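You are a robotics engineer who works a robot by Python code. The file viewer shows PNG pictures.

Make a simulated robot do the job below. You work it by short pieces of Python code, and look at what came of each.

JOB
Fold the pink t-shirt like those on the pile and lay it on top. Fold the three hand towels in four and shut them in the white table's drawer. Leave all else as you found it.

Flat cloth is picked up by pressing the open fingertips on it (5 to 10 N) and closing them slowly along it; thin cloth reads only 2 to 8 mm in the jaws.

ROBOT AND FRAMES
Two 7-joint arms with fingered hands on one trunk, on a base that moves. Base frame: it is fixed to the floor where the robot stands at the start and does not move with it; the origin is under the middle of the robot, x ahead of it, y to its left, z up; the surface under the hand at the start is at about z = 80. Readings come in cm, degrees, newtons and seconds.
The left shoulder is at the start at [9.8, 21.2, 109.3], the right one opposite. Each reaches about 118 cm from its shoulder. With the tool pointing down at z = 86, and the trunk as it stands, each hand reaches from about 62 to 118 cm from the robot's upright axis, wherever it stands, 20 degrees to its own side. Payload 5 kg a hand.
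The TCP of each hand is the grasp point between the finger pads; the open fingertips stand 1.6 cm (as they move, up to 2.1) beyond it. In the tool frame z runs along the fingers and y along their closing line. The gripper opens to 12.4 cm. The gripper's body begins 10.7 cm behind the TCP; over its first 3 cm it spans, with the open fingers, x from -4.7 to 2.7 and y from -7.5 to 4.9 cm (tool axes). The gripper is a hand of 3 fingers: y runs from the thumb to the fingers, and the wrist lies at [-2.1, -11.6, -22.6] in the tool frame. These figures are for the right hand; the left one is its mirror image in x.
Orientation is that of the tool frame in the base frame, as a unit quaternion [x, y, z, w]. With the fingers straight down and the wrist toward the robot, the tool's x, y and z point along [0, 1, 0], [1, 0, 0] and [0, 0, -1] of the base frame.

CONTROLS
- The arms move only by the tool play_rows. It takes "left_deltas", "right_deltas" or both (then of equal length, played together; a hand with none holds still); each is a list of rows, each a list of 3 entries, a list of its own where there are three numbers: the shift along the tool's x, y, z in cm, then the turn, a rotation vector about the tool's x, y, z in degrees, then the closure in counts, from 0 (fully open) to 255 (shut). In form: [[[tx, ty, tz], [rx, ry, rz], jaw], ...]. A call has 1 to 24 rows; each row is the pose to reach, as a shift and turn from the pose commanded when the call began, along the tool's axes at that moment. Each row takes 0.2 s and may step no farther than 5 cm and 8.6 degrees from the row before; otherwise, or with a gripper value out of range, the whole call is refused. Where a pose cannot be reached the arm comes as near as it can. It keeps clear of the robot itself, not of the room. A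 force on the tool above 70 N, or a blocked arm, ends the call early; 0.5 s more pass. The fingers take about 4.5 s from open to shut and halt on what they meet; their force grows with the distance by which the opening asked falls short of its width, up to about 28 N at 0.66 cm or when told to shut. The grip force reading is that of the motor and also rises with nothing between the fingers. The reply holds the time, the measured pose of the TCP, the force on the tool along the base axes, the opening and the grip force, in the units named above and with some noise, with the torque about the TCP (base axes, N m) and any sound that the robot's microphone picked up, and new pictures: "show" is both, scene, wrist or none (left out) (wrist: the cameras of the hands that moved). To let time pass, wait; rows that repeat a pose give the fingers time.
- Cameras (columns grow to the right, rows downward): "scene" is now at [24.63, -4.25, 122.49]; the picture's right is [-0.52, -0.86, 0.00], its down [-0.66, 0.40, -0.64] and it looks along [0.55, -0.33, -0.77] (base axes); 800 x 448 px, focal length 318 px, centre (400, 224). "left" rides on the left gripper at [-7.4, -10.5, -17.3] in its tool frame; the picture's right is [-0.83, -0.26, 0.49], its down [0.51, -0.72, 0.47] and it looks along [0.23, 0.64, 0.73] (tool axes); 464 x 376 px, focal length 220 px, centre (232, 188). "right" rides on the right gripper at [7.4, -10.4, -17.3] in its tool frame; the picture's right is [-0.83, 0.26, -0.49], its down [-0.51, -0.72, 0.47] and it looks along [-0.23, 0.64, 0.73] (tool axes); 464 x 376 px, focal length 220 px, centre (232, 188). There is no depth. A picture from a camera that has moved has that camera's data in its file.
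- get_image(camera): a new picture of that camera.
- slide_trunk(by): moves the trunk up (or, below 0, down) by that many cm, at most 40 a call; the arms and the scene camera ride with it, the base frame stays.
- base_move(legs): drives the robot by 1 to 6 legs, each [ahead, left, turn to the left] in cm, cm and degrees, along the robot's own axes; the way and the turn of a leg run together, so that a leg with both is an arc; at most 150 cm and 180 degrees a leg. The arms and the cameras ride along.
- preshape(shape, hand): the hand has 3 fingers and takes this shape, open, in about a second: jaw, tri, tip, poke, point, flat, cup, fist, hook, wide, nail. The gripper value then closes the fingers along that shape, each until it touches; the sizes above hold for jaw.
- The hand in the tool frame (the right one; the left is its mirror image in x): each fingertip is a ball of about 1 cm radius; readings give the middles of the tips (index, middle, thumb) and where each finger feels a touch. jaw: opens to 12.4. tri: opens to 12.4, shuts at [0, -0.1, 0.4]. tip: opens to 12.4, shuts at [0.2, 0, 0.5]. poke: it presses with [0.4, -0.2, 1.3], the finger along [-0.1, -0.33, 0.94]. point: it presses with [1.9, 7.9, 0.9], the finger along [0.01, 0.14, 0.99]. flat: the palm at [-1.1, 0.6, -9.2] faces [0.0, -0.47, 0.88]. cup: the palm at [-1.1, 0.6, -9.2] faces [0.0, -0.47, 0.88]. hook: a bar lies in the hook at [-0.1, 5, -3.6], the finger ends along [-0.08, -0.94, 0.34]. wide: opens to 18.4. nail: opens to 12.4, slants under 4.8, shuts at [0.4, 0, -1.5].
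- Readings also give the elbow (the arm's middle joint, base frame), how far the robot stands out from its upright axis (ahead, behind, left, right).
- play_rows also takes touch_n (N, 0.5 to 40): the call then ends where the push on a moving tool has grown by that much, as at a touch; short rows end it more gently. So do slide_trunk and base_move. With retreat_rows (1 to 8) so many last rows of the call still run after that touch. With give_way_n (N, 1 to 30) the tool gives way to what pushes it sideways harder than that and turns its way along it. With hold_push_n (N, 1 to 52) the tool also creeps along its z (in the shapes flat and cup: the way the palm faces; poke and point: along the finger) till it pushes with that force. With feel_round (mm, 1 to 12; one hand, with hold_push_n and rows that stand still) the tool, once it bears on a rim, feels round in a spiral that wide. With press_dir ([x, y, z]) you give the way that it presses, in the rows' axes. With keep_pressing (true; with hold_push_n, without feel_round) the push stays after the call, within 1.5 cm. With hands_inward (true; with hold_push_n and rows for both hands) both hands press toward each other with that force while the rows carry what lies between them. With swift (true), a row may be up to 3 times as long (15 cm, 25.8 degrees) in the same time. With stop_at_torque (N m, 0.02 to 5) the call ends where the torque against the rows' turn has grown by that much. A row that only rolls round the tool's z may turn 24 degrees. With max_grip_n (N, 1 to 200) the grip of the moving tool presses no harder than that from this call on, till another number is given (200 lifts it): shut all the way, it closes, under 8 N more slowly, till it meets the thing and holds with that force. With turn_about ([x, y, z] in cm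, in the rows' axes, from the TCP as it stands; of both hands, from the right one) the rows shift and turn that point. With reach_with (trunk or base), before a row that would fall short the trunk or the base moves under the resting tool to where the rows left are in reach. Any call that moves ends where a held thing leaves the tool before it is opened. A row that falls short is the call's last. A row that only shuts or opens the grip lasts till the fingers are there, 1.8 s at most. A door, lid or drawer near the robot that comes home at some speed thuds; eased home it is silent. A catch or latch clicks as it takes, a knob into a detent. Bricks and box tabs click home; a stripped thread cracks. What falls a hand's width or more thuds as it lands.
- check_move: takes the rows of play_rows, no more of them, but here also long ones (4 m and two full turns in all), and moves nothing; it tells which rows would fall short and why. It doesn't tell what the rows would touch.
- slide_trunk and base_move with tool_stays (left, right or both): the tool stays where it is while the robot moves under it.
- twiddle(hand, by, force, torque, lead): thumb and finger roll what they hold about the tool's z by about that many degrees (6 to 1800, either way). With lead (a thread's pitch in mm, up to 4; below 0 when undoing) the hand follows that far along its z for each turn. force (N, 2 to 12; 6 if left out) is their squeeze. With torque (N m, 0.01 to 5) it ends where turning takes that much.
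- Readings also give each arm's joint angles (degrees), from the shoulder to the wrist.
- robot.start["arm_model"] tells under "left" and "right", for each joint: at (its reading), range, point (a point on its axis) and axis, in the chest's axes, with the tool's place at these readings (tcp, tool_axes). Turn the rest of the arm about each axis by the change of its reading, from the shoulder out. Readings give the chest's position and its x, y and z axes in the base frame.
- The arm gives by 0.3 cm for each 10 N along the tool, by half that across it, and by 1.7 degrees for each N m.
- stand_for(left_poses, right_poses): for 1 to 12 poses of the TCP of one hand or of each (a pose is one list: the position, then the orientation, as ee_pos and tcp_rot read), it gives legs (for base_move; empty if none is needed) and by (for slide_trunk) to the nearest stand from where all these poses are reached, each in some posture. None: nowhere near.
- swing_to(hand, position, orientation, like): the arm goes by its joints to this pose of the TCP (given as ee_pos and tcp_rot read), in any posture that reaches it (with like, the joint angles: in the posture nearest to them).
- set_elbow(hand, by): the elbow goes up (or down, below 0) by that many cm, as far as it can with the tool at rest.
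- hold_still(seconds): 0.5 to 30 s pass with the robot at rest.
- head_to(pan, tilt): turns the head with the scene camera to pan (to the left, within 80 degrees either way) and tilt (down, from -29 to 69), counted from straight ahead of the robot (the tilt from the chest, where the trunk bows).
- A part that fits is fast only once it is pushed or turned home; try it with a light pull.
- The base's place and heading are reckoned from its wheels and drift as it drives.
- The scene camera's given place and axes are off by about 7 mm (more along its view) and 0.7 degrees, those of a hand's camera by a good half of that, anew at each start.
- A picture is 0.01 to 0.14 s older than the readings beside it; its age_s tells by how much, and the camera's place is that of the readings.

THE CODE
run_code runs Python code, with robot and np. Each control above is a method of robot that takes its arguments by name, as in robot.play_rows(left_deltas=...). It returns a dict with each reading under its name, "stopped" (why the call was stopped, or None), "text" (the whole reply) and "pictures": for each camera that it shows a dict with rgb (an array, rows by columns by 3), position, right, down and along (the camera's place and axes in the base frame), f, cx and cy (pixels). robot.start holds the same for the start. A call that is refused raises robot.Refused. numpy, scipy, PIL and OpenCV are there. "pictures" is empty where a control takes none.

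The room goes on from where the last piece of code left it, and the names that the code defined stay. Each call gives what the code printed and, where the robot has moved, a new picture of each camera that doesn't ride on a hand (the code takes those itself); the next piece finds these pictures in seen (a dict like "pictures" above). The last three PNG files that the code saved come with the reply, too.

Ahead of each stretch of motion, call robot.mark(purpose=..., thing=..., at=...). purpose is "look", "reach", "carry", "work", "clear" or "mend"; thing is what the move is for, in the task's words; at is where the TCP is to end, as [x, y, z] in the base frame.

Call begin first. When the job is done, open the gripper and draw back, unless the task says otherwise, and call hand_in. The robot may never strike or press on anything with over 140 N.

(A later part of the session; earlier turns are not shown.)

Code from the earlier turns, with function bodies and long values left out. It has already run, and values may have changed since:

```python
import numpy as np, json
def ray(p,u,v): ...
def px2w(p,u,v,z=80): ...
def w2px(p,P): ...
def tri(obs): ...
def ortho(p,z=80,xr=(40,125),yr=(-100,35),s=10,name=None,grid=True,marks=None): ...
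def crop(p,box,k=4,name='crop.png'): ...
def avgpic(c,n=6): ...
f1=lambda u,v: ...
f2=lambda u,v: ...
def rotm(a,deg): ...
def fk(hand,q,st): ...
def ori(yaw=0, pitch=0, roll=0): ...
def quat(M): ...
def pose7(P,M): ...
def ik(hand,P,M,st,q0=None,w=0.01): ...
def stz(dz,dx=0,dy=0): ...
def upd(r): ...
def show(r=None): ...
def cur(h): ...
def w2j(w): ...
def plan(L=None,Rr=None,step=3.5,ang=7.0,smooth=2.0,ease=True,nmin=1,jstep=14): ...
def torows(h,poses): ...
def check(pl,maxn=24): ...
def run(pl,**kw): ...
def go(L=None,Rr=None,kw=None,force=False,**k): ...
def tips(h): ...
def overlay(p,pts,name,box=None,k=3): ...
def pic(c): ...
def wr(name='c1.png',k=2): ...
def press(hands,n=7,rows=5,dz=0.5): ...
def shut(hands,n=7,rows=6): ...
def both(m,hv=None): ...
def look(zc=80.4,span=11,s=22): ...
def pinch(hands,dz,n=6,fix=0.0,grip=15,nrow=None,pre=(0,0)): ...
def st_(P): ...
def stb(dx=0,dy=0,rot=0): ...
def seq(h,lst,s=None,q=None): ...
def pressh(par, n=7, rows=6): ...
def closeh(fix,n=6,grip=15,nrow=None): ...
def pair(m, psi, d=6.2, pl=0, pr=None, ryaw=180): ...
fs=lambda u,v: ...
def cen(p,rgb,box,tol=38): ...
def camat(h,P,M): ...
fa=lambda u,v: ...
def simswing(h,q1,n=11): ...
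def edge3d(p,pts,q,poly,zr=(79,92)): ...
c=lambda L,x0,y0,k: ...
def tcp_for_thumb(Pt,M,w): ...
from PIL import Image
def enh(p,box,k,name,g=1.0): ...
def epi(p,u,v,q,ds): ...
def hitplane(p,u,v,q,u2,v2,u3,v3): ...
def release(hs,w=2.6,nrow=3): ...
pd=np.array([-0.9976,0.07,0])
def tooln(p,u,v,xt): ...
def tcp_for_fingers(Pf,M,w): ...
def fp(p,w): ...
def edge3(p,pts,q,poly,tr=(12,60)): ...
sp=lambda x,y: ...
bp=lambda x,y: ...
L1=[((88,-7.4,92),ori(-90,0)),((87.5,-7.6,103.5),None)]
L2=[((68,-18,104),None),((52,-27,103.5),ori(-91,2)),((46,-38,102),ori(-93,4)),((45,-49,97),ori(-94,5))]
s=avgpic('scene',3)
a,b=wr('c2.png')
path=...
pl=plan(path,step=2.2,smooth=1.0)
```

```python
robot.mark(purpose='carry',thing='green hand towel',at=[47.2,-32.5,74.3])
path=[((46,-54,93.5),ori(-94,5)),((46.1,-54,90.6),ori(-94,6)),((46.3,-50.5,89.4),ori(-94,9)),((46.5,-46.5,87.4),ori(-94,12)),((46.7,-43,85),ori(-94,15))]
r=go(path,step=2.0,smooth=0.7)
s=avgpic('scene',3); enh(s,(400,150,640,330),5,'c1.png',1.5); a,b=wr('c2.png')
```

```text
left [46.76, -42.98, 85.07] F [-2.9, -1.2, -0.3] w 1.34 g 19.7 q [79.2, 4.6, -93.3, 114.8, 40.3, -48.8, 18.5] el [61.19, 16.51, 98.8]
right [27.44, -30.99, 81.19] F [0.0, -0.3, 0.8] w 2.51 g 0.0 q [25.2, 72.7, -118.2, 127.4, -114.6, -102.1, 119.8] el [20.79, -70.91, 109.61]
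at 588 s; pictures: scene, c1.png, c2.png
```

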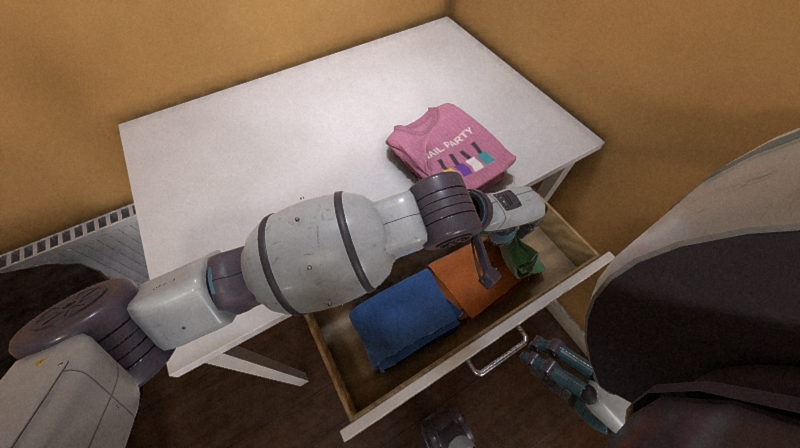

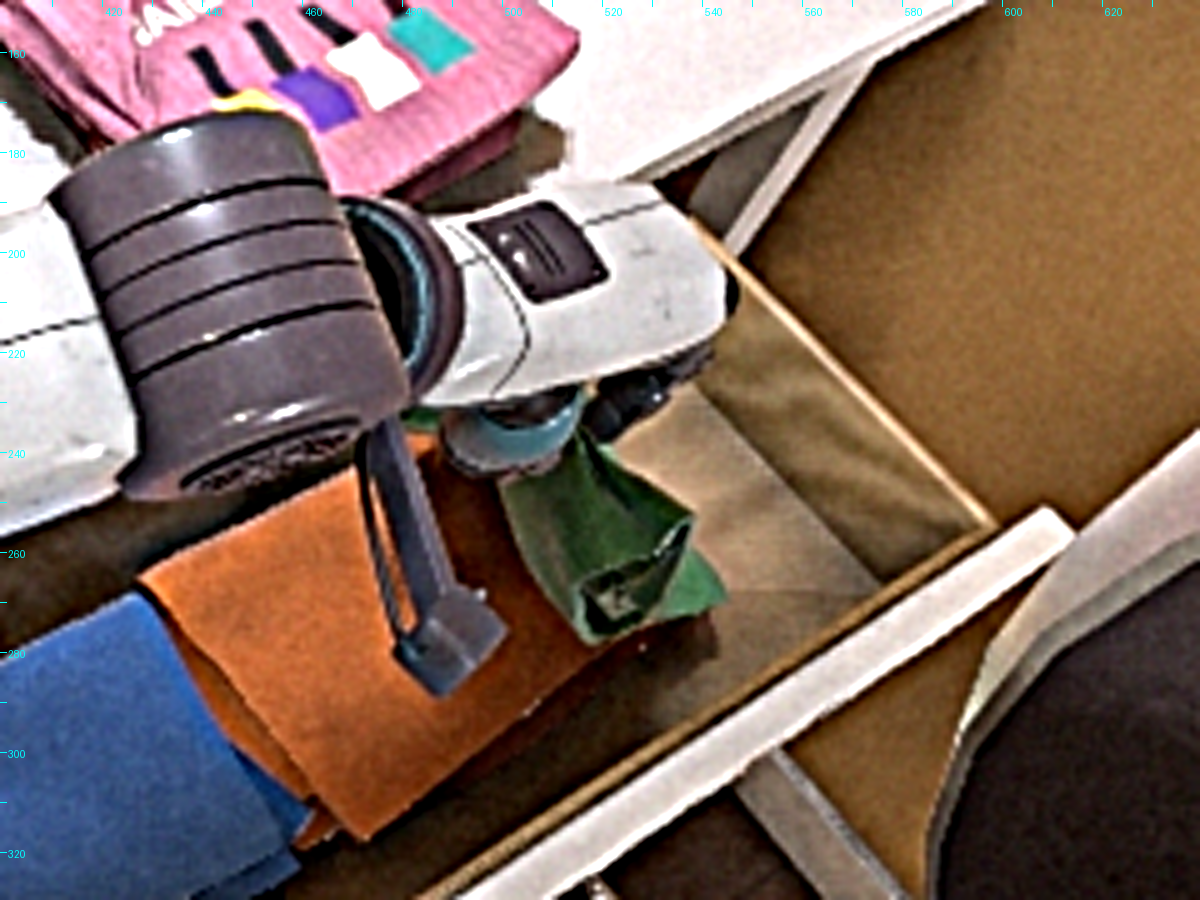

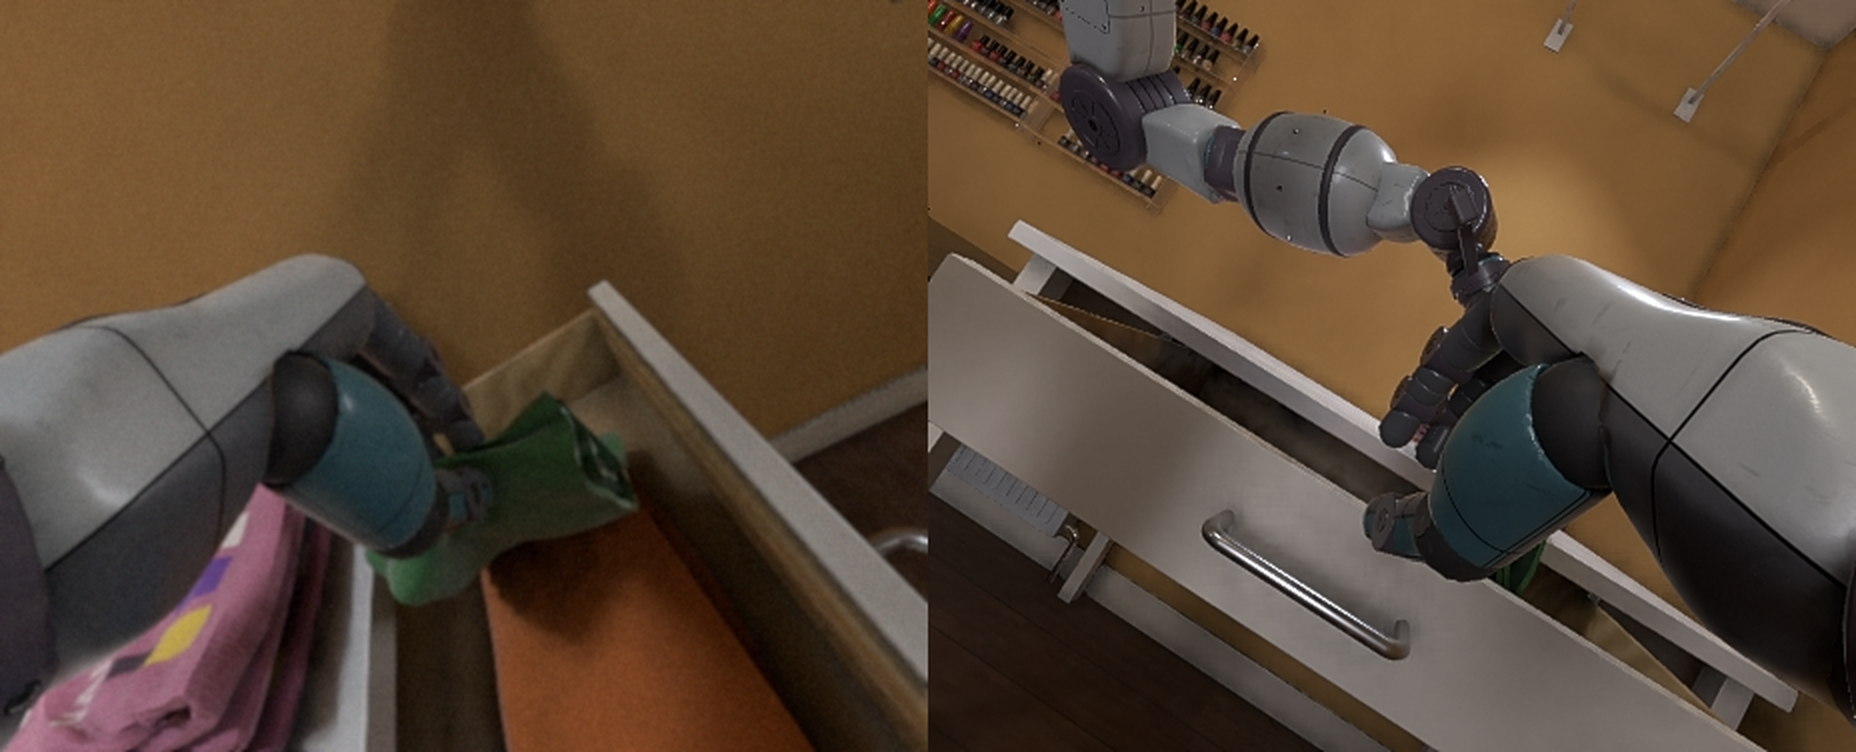

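```python
print(px2w(s,544,269,71.5).round(1), px2w(s,542,272,70).round(1))
r=upd(robot.set_elbow(hand='left',by=16)); show(r)
path=[((46.9,-38.5,81),ori(-94,19)),((47.1,-34.5,77),ori(-94,23)),((47.2,-31.8,74.6),ori(-94,26))]
print(check(plan(path,step=2.0,smooth=0.7)))
r=go(path,step=2.0,smooth=0.7)
s=avgpic('scene',3); enh(s,(380,170,620,350),5,'c1.png',1.5); a,b=wr('c2.png')
ortho(s,72,(28,62),(-66,2),14,'c3.png')
```

```text
[ 38.1 -51.5  71.5] [ 37.9 -51.4  70. ]
left [46.71, -43.09, 85.04] F [-3.1, -1.2, -0.2] w 1.34 g 20.0 q [101.8, -0.5, -111.3, 114.6, 31.1, -33.6, 49.4] el [68.6, 12.4, 115.09]
right [27.42, -31.01, 81.16] F [0.0, -0.3, 0.7] w 2.51 g 0.0 q [25.1, 72.6, -118.2, 127.3, -114.5, -102.1, 119.9] el [20.81, -70.8, 109.6]
(9, 'every row is in reach\nleft fingertips at the last pose, as now bent (base frame): [[46.3, -33.3, 74.8], [48.7, -33.4, 74.9], [47.0, -30.7, 73.9]]')
left [47.21, -31.78, 74.56] F [-2.6, -1.7, 0.4] w 1.32 g 20.4 q [83.8, 20.1, -112.6, 116.9, 8.1, -19.4, 44.6] el [61.11, 29.6, 102.09]
right [27.44, -31.02, 81.18] F [0.0, -0.4, 0.9] w 2.51 g 0.1 q [25.2, 72.7, -118.2, 127.4, -114.5, -102.1, 119.8] el [20.8, -70.9, 109.61]
at 592 s; pictures: scene, c1.png, c2.png, c3.png
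```

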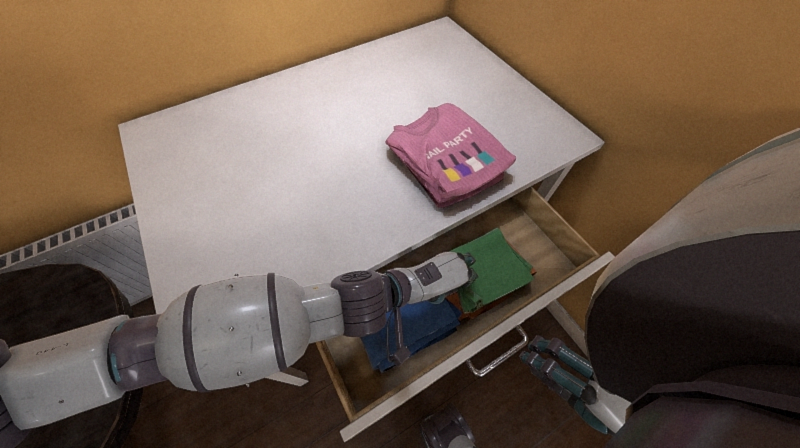

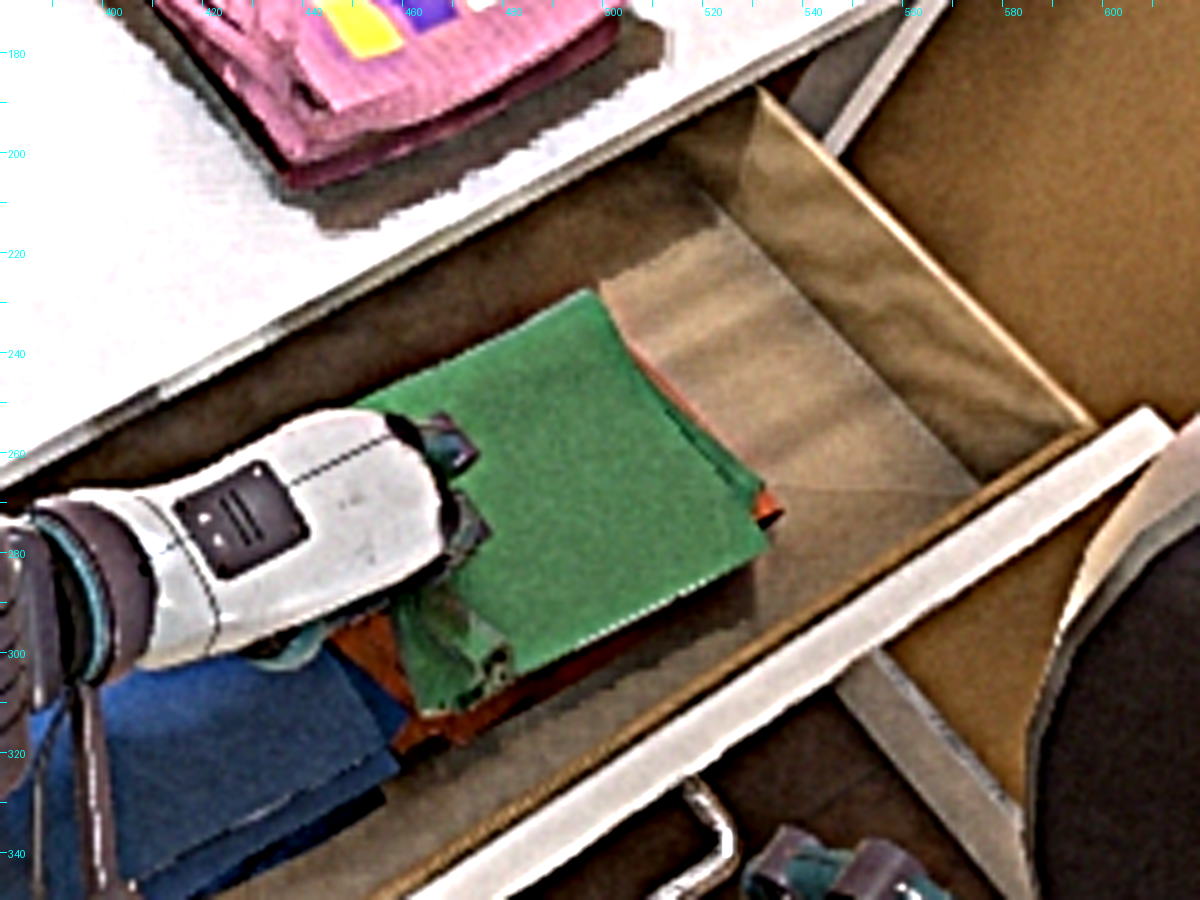

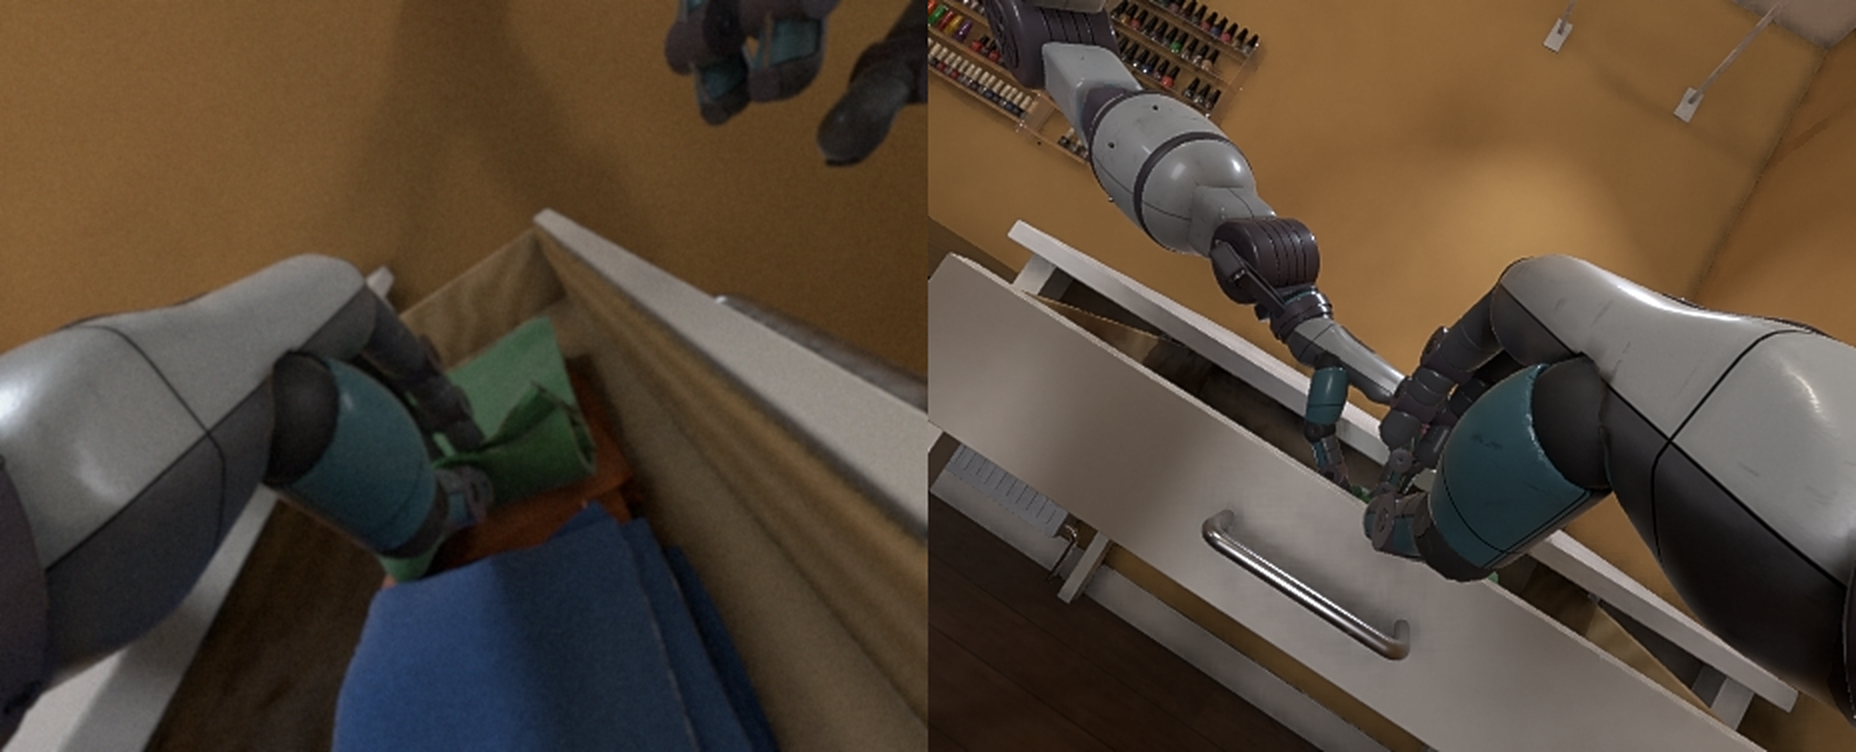

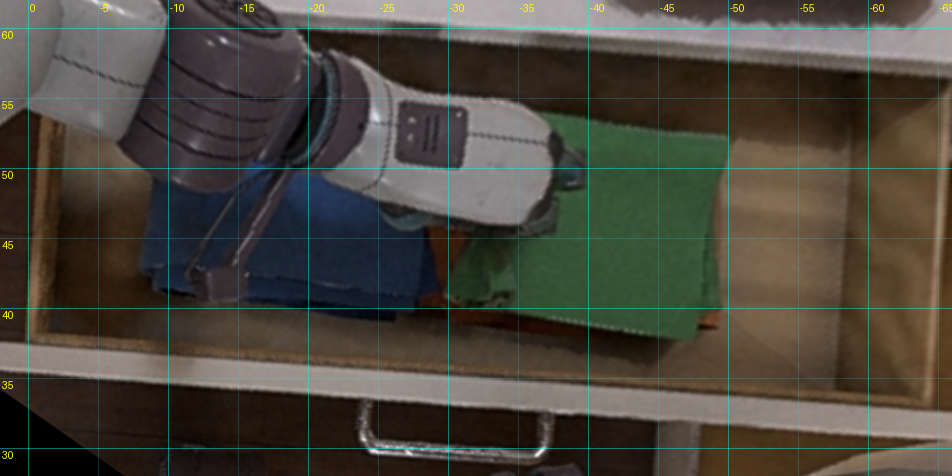

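```python
r=go([((47.25,-31.2,73.7),ori(-94,28))],step=0.6,kw=dict(touch_n=4))
robot.mark(purpose='clear',thing='green hand towel',at=[48,-18,86])
r=release(['left'],w=3.4)
s=avgpic('scene',3); enh(s,(380,200,560,350),6,'c1.png',1.6); a=avgpic('left',3); enh(a,(140,130,360,330),4,'c2.png',1.7)
```

```text
left [47.28, -31.12, 73.76] F [-0.1, -0.3, 0.4] w 1.32 g 20.0 q [80.9, 22.2, -111.4, 115.9, 5.7, -16.0, 43.7] el [59.39, 31.19, 100.5]
right [27.44, -31.01, 81.18] F [-0.1, -0.3, 0.7] w 2.51 g 0.0 q [25.2, 72.7, -118.2, 127.4, -114.5, -102.1, 119.8] el [20.8, -70.9, 109.61]
left [47.2, -32.17, 74.26] F [-0.3, 0.4, -0.2] w 3.59 g 0.1 q [81.2, 20.9, -111.1, 115.7, 6.3, -16.8, 43.8] el [59.82, 30.23, 100.5]
right [27.43, -30.98, 81.19] F [0.0, -0.2, 0.7] w 2.51 g 0.1 q [25.2, 72.7, -118.2, 127.4, -114.5, -102.1, 119.8] el [20.8, -70.9, 109.61]
at 595 s; pictures: scene, c1.png, c2.png
```

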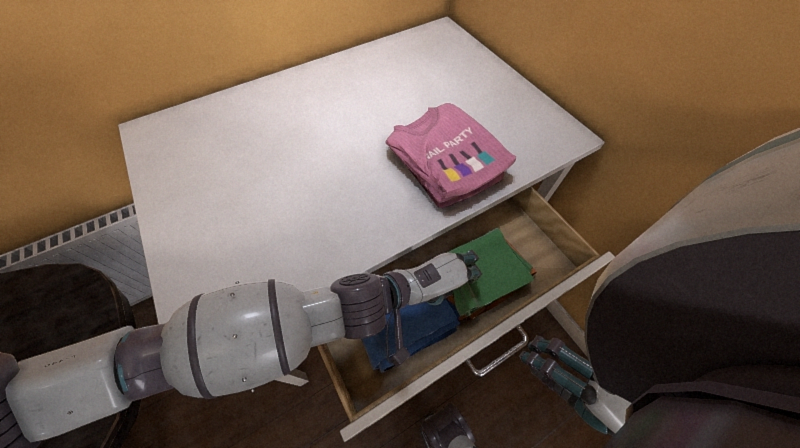

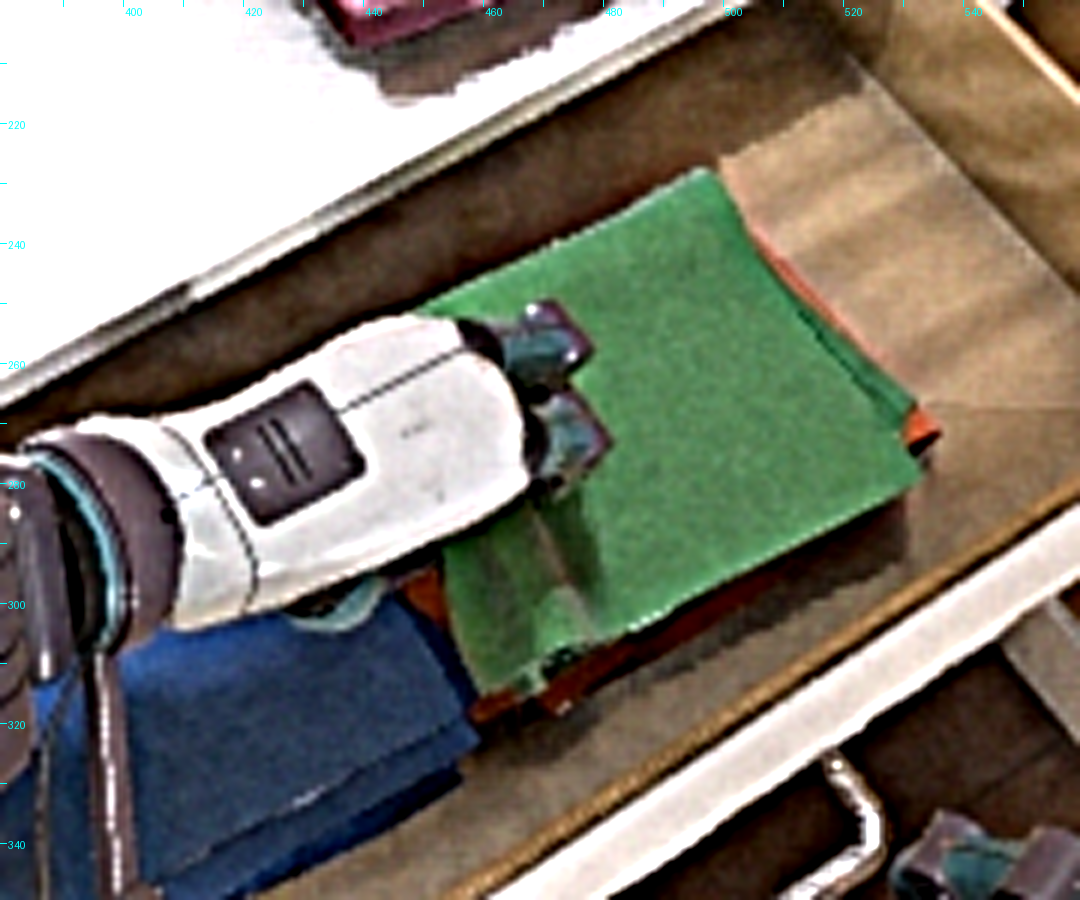

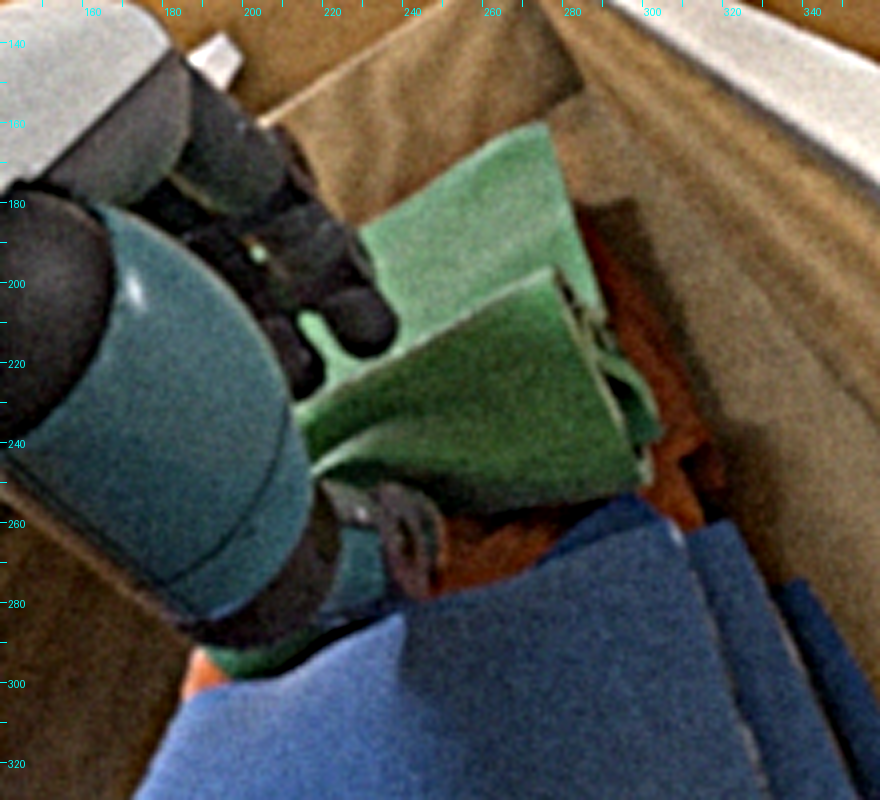

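```python
path=[((47.4,-29.3,74.9),ori(-94,28)),((47.6,-26,77.5),ori(-94,27)),((48.5,-20,85),ori(-93,24))]
r=go(path,step=2.0,smooth=0.7)
s=avgpic('scene',4); enh(s,(380,200,560,350),6,'c1.png',1.6); a=avgpic('left',4); enh(a,(140,130,360,330),4,'c2.png',1.7)
ortho(s,72.5,(28,62),(-66,2),14,'c3.png')
```

```text
left [48.48, -19.96, 84.97] F [-0.2, 0.2, -0.1] w 3.56 g 0.2 q [98.3, 34.9, -116.4, 134.1, 14.1, -19.2, 45.5] el [61.21, 41.0, 113.8]
right [27.43, -30.99, 81.18] F [-0.1, -0.3, 0.8] w 2.51 g 0.0 q [25.2, 72.6, -118.2, 127.4, -114.5, -102.1, 119.8] el [20.8, -70.9, 109.61]
at 597 s; pictures: scene, c1.png, c2.png, c3.png
```

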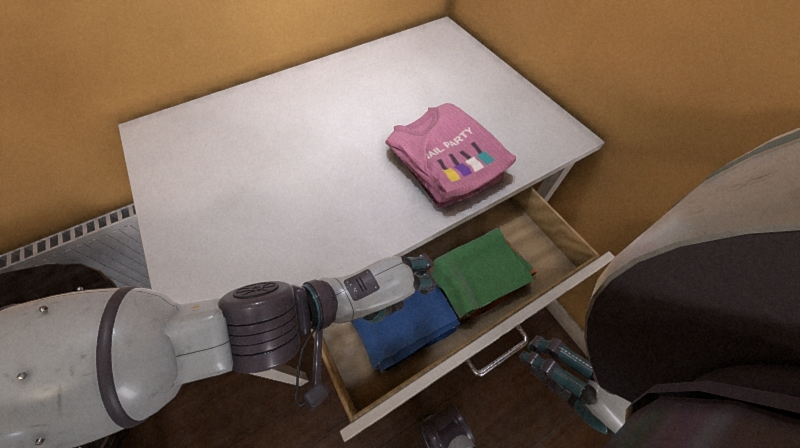

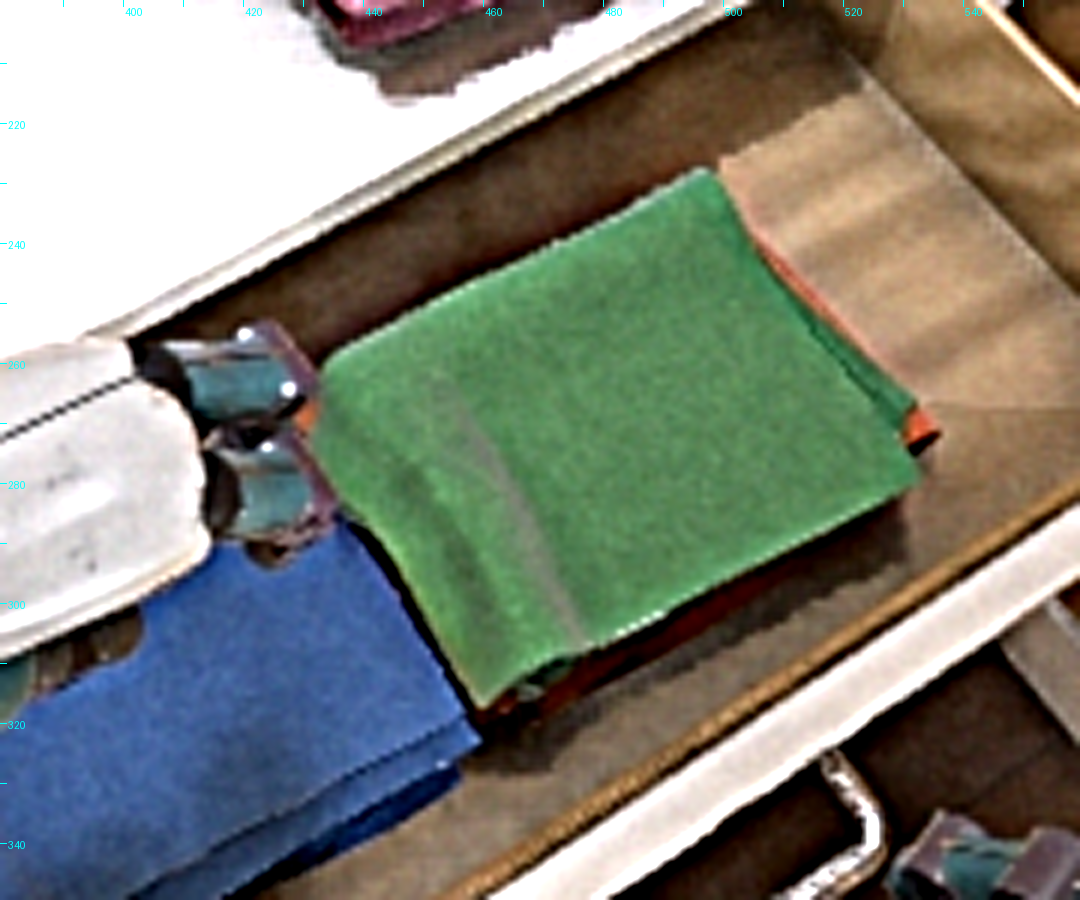

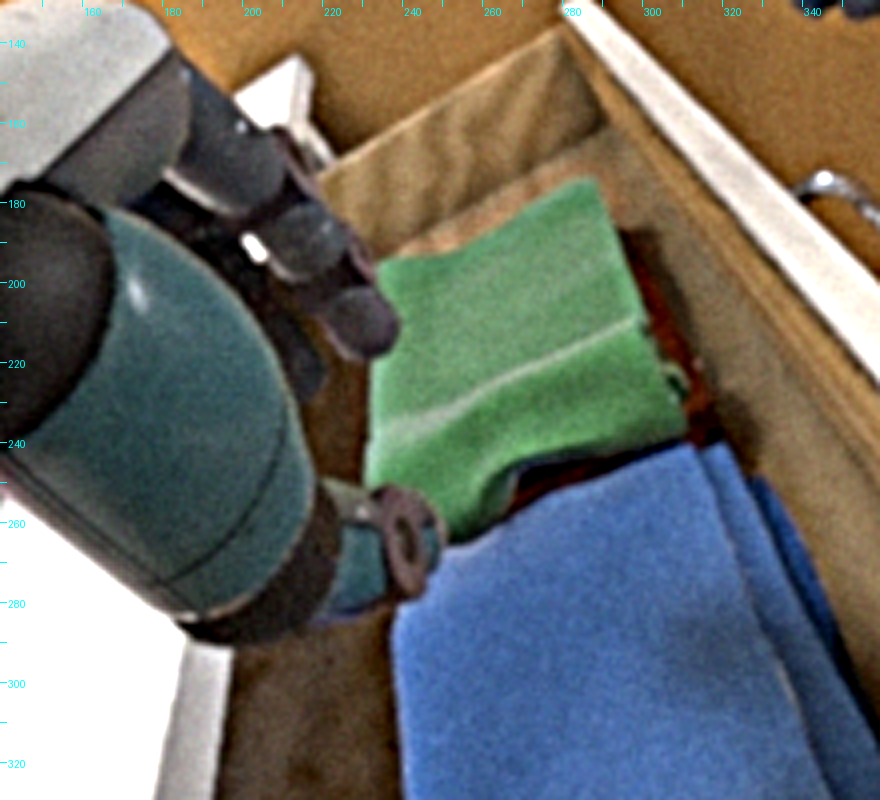

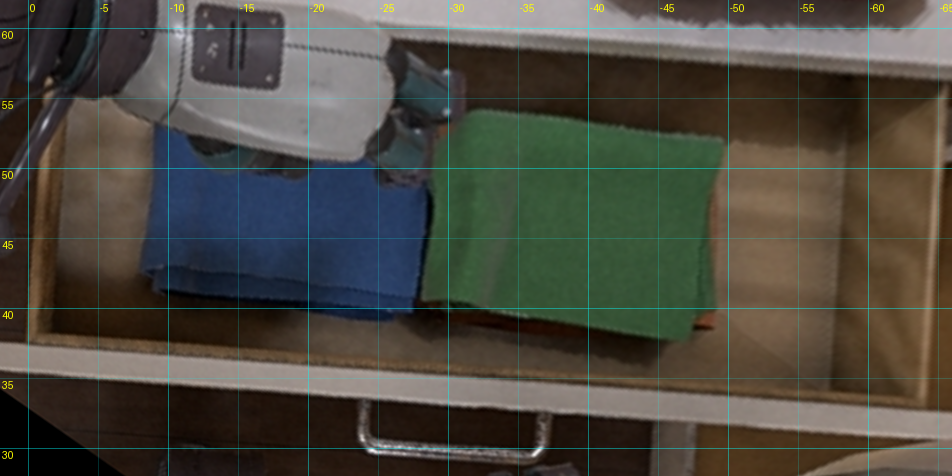

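```python
for o in [((475,306),(297,209)),((459,317),(310,237)),((532,279.5),(287,174)),((496.5,227.5),(233,195))]:
    X,res=tri([(s,*o[0]),(a,*o[1])]); print(X.round(1),np.round(res,2))
b=avgpic('right',4)
enh(b,(120,230,260,345),7,'c1.png',1.4); enh(s,(455,315,545,390),10,'c2.png',1.6)
```

```text
[ 41.1 -31.9  74.1] [0.64 0.64]
[ 41.6 -28.6  70.9] [0.71 0.71]
[ 38.6 -47.2  72.1] [0.76 0.76]
[ 51.9 -48.4  74.4] [0.31 0.31]
at 597 s; pictures: c1.png, c2.png
```

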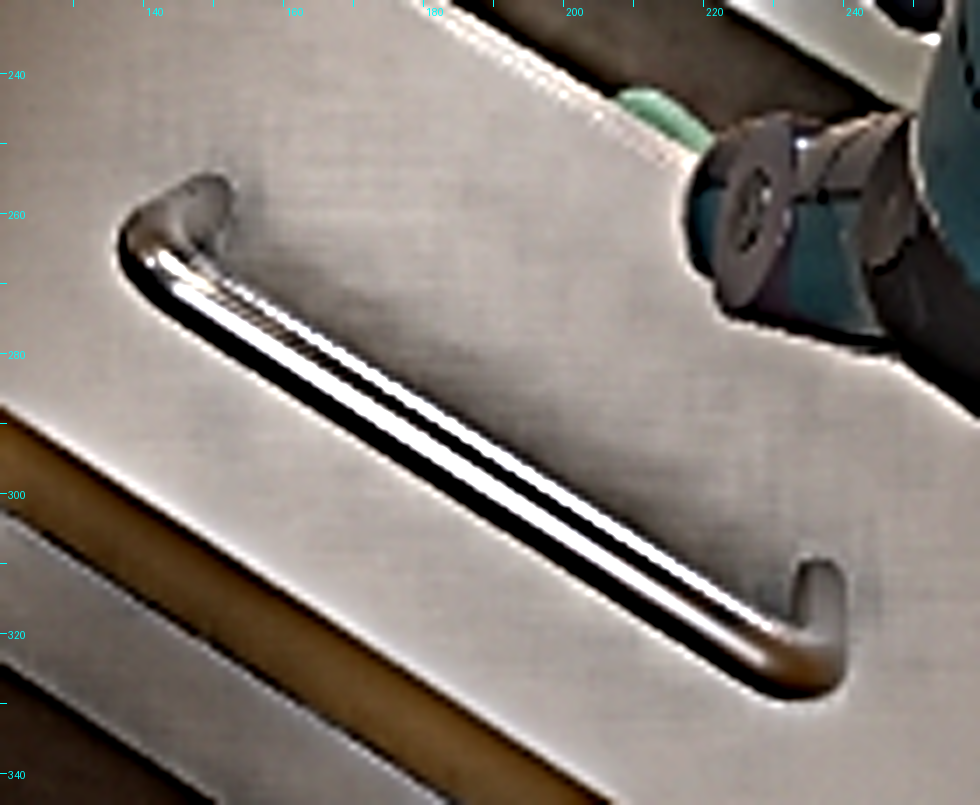

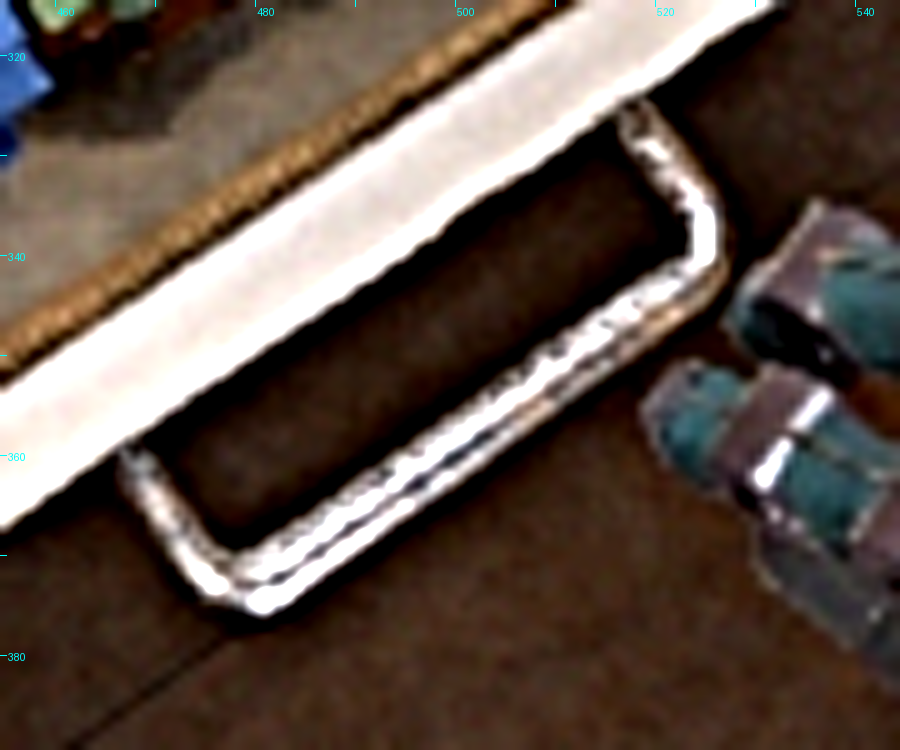

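```python
print(b['position'])
o,d=ray(b,212,242.3)
for x in (35,40,45,50,54,57): print((o+d*(x-o[0])/d[0]).round(1))
HL,r1=tri([(b,140.5,265.5),(s,478,373)]); HR,r2=tri([(b,235,324.5),(s,525,340.5)]); print(HL,r1,HR,r2,(HL+HR)/2)
enh(b,(100,150,400,340),4,'c1.png',1.7)
```

```text
[  6.25 -27.96  83.01]
[ 35.  -30.1  78.1]
[ 40.  -30.4  77.2]
[ 45.  -30.8  76.4]
[ 50.  -31.1  75.5]
[ 54.  -31.4  74.8]
[ 57.  -31.7  74.3]
[ 30.47843618 -24.24364154  73.01285665] [np.float64(0.17733945430040113), np.float64(0.17733945430039963)] [ 29.48109908 -35.87149843  73.01555446] [np.float64(0.061036642209927196), np.float64(0.061036642209920965)] [ 29.97976763 -30.05756999  73.01420555]
at 597 s; pictures: c1.png
```

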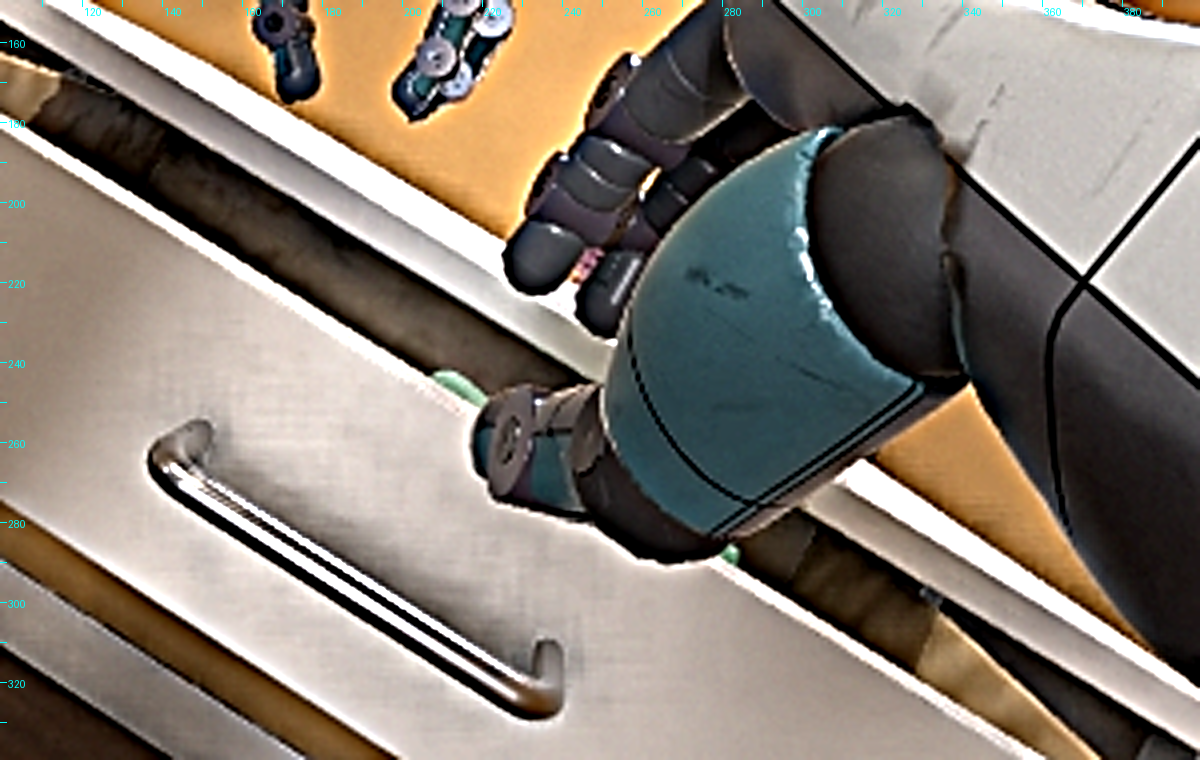

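```python
o,d=ray(b,200,219); print('table underside',(o+d*(56.8-o[0])/d[0]).round(1))
Hb=np.array([30.05,-30.05,72.9]); Mh=ori(2,52); zh=Mh[:,2]
L=[((53,-10,92),ori(-85,20)),((61,2,97),ori(-70,17)),((69,13,100),ori(-55,15),w2j(6))]
Rr=[((26.5,-30.5,78.2),ori(6,53)),(Hb-3.8*zh,Mh,w2j(2.8)),(Hb-2.5*zh,Mh)]
print(check(plan(L,Rr,step=3.2,smooth=0.6)))
robot.mark(purpose='reach',thing="the white table's drawer",at=Hb.round(1).tolist())
r=go(L,Rr,step=3.2,smooth=0.6)
b=avgpic('right',3); s=avgpic('scene',4)
overlay(b,[Hb]+list(tips('right')),'c1.png',(120,140,360,340),4); enh(s,(320,180,640,440),3,'c2.png',1.5)
ortho(s,72,(24,62),(-66,2),14,'c3.png')
```

```text
table underside [ 56.8 -26.6  77.5]
(15, 'every row is in reach\nleft fingertips at the last pose, as now bent (base frame): [[69.8, 10.1, 100.4], [71.9, 11.6, 100.4], [67.5, 15.1, 99.2]]\nright fingertips at the last pose, as now bent (base frame): [[29.9, -29.2, 75.9], [30.0, -31.6, 75.9], [27.0, -30.1, 72.4]]')
left [69.0, 12.91, 100.06] F [0.9, 0.3, -0.5] w 5.85 g 0.1 q [149.1, 74.9, -140.6, 136.0, 76.2, -20.3, 8.6] el [35.9, 61.8, 132.8]
right [28.03, -30.13, 74.44] F [0.1, -0.2, 0.7] w 2.68 g 0.1 q [13.2, 64.3, -102.3, 120.9, -106.6, -104.1, 120.8] el [16.8, -67.69, 103.5]
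at 601 s; pictures: scene, c1.png, c2.png, c3.png
```

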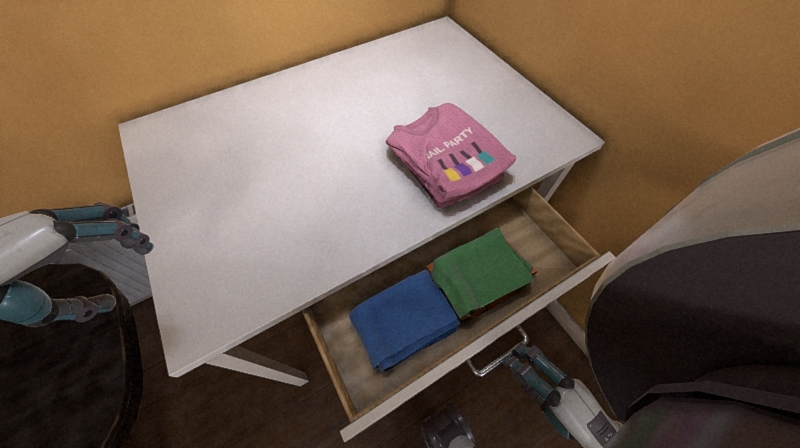

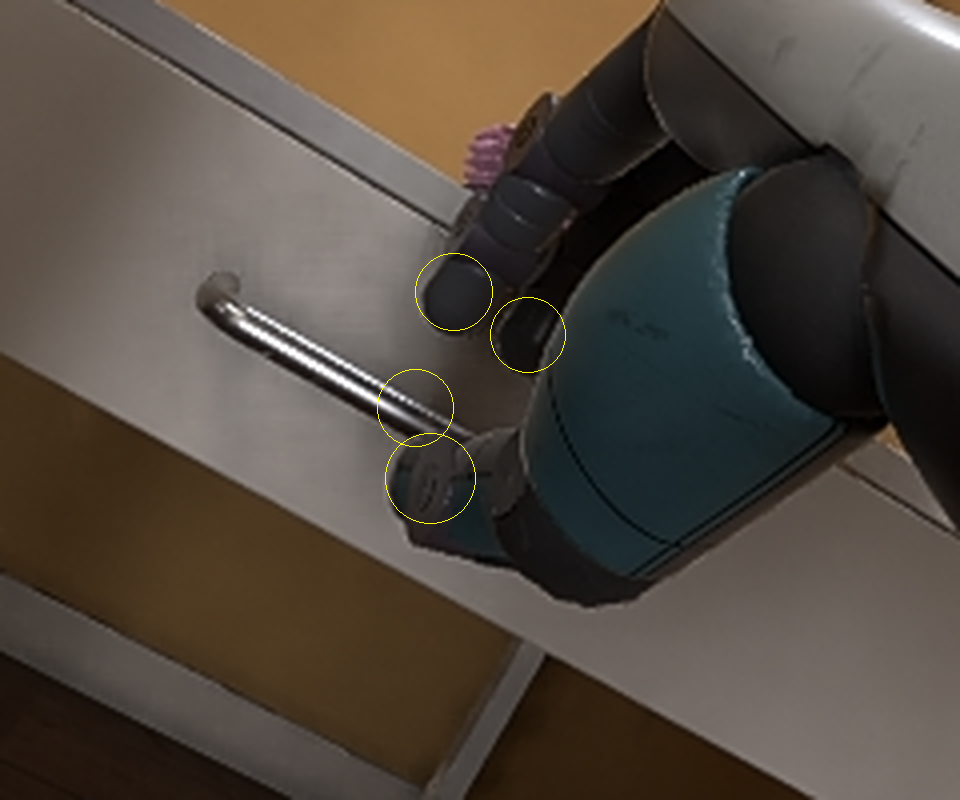

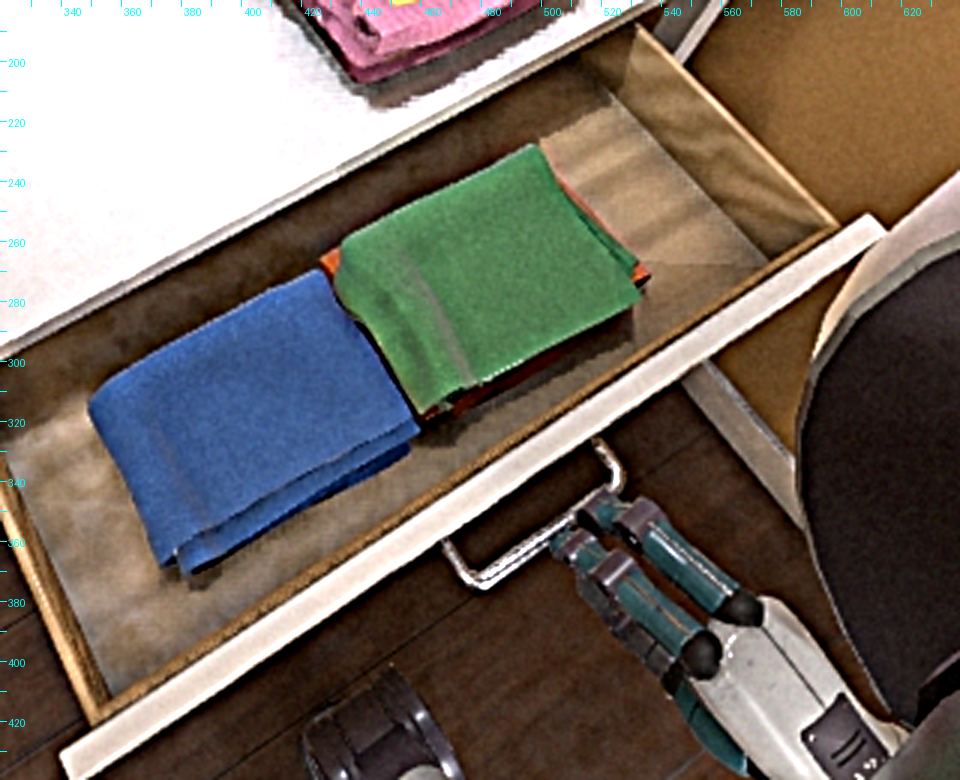

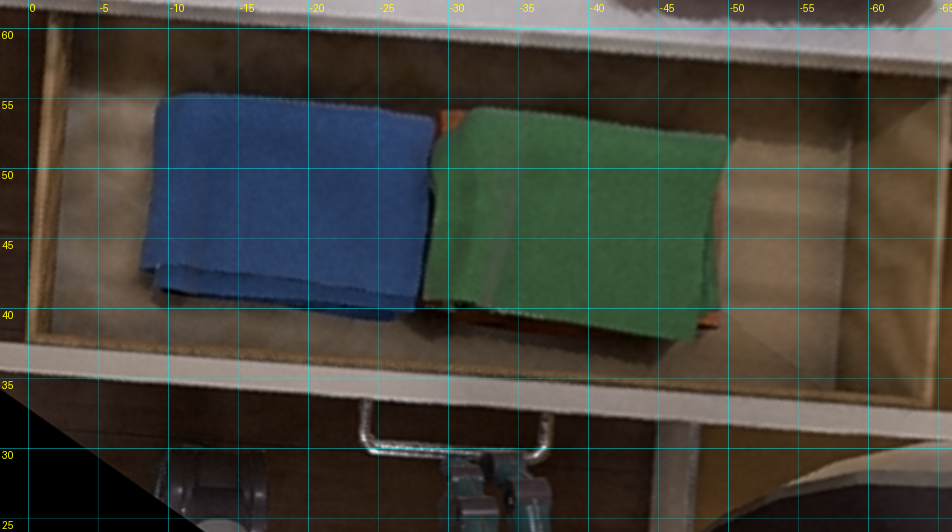

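```python
Pt=Hb+0.3*zh
r=go(None,[(Pt,Mh)],step=1.4,kw=dict(touch_n=5))
print(r['stopped'])
r=closeh({'right':0},n=0,grip=20)
pdv=np.array(pd,float); print(pdv)
pl=plan(None,[(Pt-25.2*pdv,Mh)],step=1.8); print(check(pl))
seq('right',[(p[0],p[1]) for p in pl['right'][::3]])
b=avgpic('right',3); enh(b,(120,140,360,340),4,'c1.png',1.5)
```

```text
left [69.02, 12.91, 100.09] F [1.0, 0.4, -0.1] w 5.87 g 0.0 q [149.1, 74.9, -140.6, 136.0, 75.9, -20.3, 9.0] el [35.9, 61.8, 132.8]
right [30.4, -29.99, 72.65] F [0.1, 0.1, 0.1] w 2.68 g 0.0 q [14.7, 63.3, -100.4, 119.6, -103.9, -102.5, 121.3] el [17.39, -67.29, 102.6]
None
left [69.0, 12.91, 100.1] F [1.2, 0.4, -0.3] w 5.87 g 0.1 q [149.1, 74.9, -140.6, 136.0, 75.9, -20.3, 9.0] el [35.9, 61.8, 132.8]
right [30.31, -30.0, 72.71] F [-2.6, -0.1, 0.6] w 1.08 g 19.6 q [14.6, 63.3, -100.5, 119.6, -104.0, -102.6, 121.3] el [17.39, -67.29, 102.6]
[('right', [[0.9, 1.38, 0.38], [-1.55, 1.31, 0.29], [0.15, -1.21, 0.18]])]
[-0.9976  0.07    0.    ]
(15, 'every row is in reach\nright fingertips at the last pose, as now bent (base frame): [[56.5, -30.8, 73.4], [56.6, -33.3, 73.5], [54.9, -31.7, 71.6]]')
  right [ 31. -30.  73.] [  15.   64. -100.  120. -103. -102.  121.] err 0.0 el [ 18. -67. 103.]
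  right [ 37. -30.  73.] [ 19.  65. -98. 122. -99. -98. 122.] err 0.0 el [ 20. -68. 104.]
  right [ 42. -31.  73.] [ 23.  67. -95. 123. -94. -93. 123.] err 0.0 el [ 21. -69. 104.]
  right [ 47. -31.  73.] [ 27.  67. -93. 123. -90. -89. 124.] err 0.0 el [ 23. -69. 105.]
  right [ 53. -32.  73.] [ 31.  67. -90. 123. -85. -84. 124.] err 0.0 el [ 25. -69. 105.]
at 605 s; pictures: scene, c1.png
```

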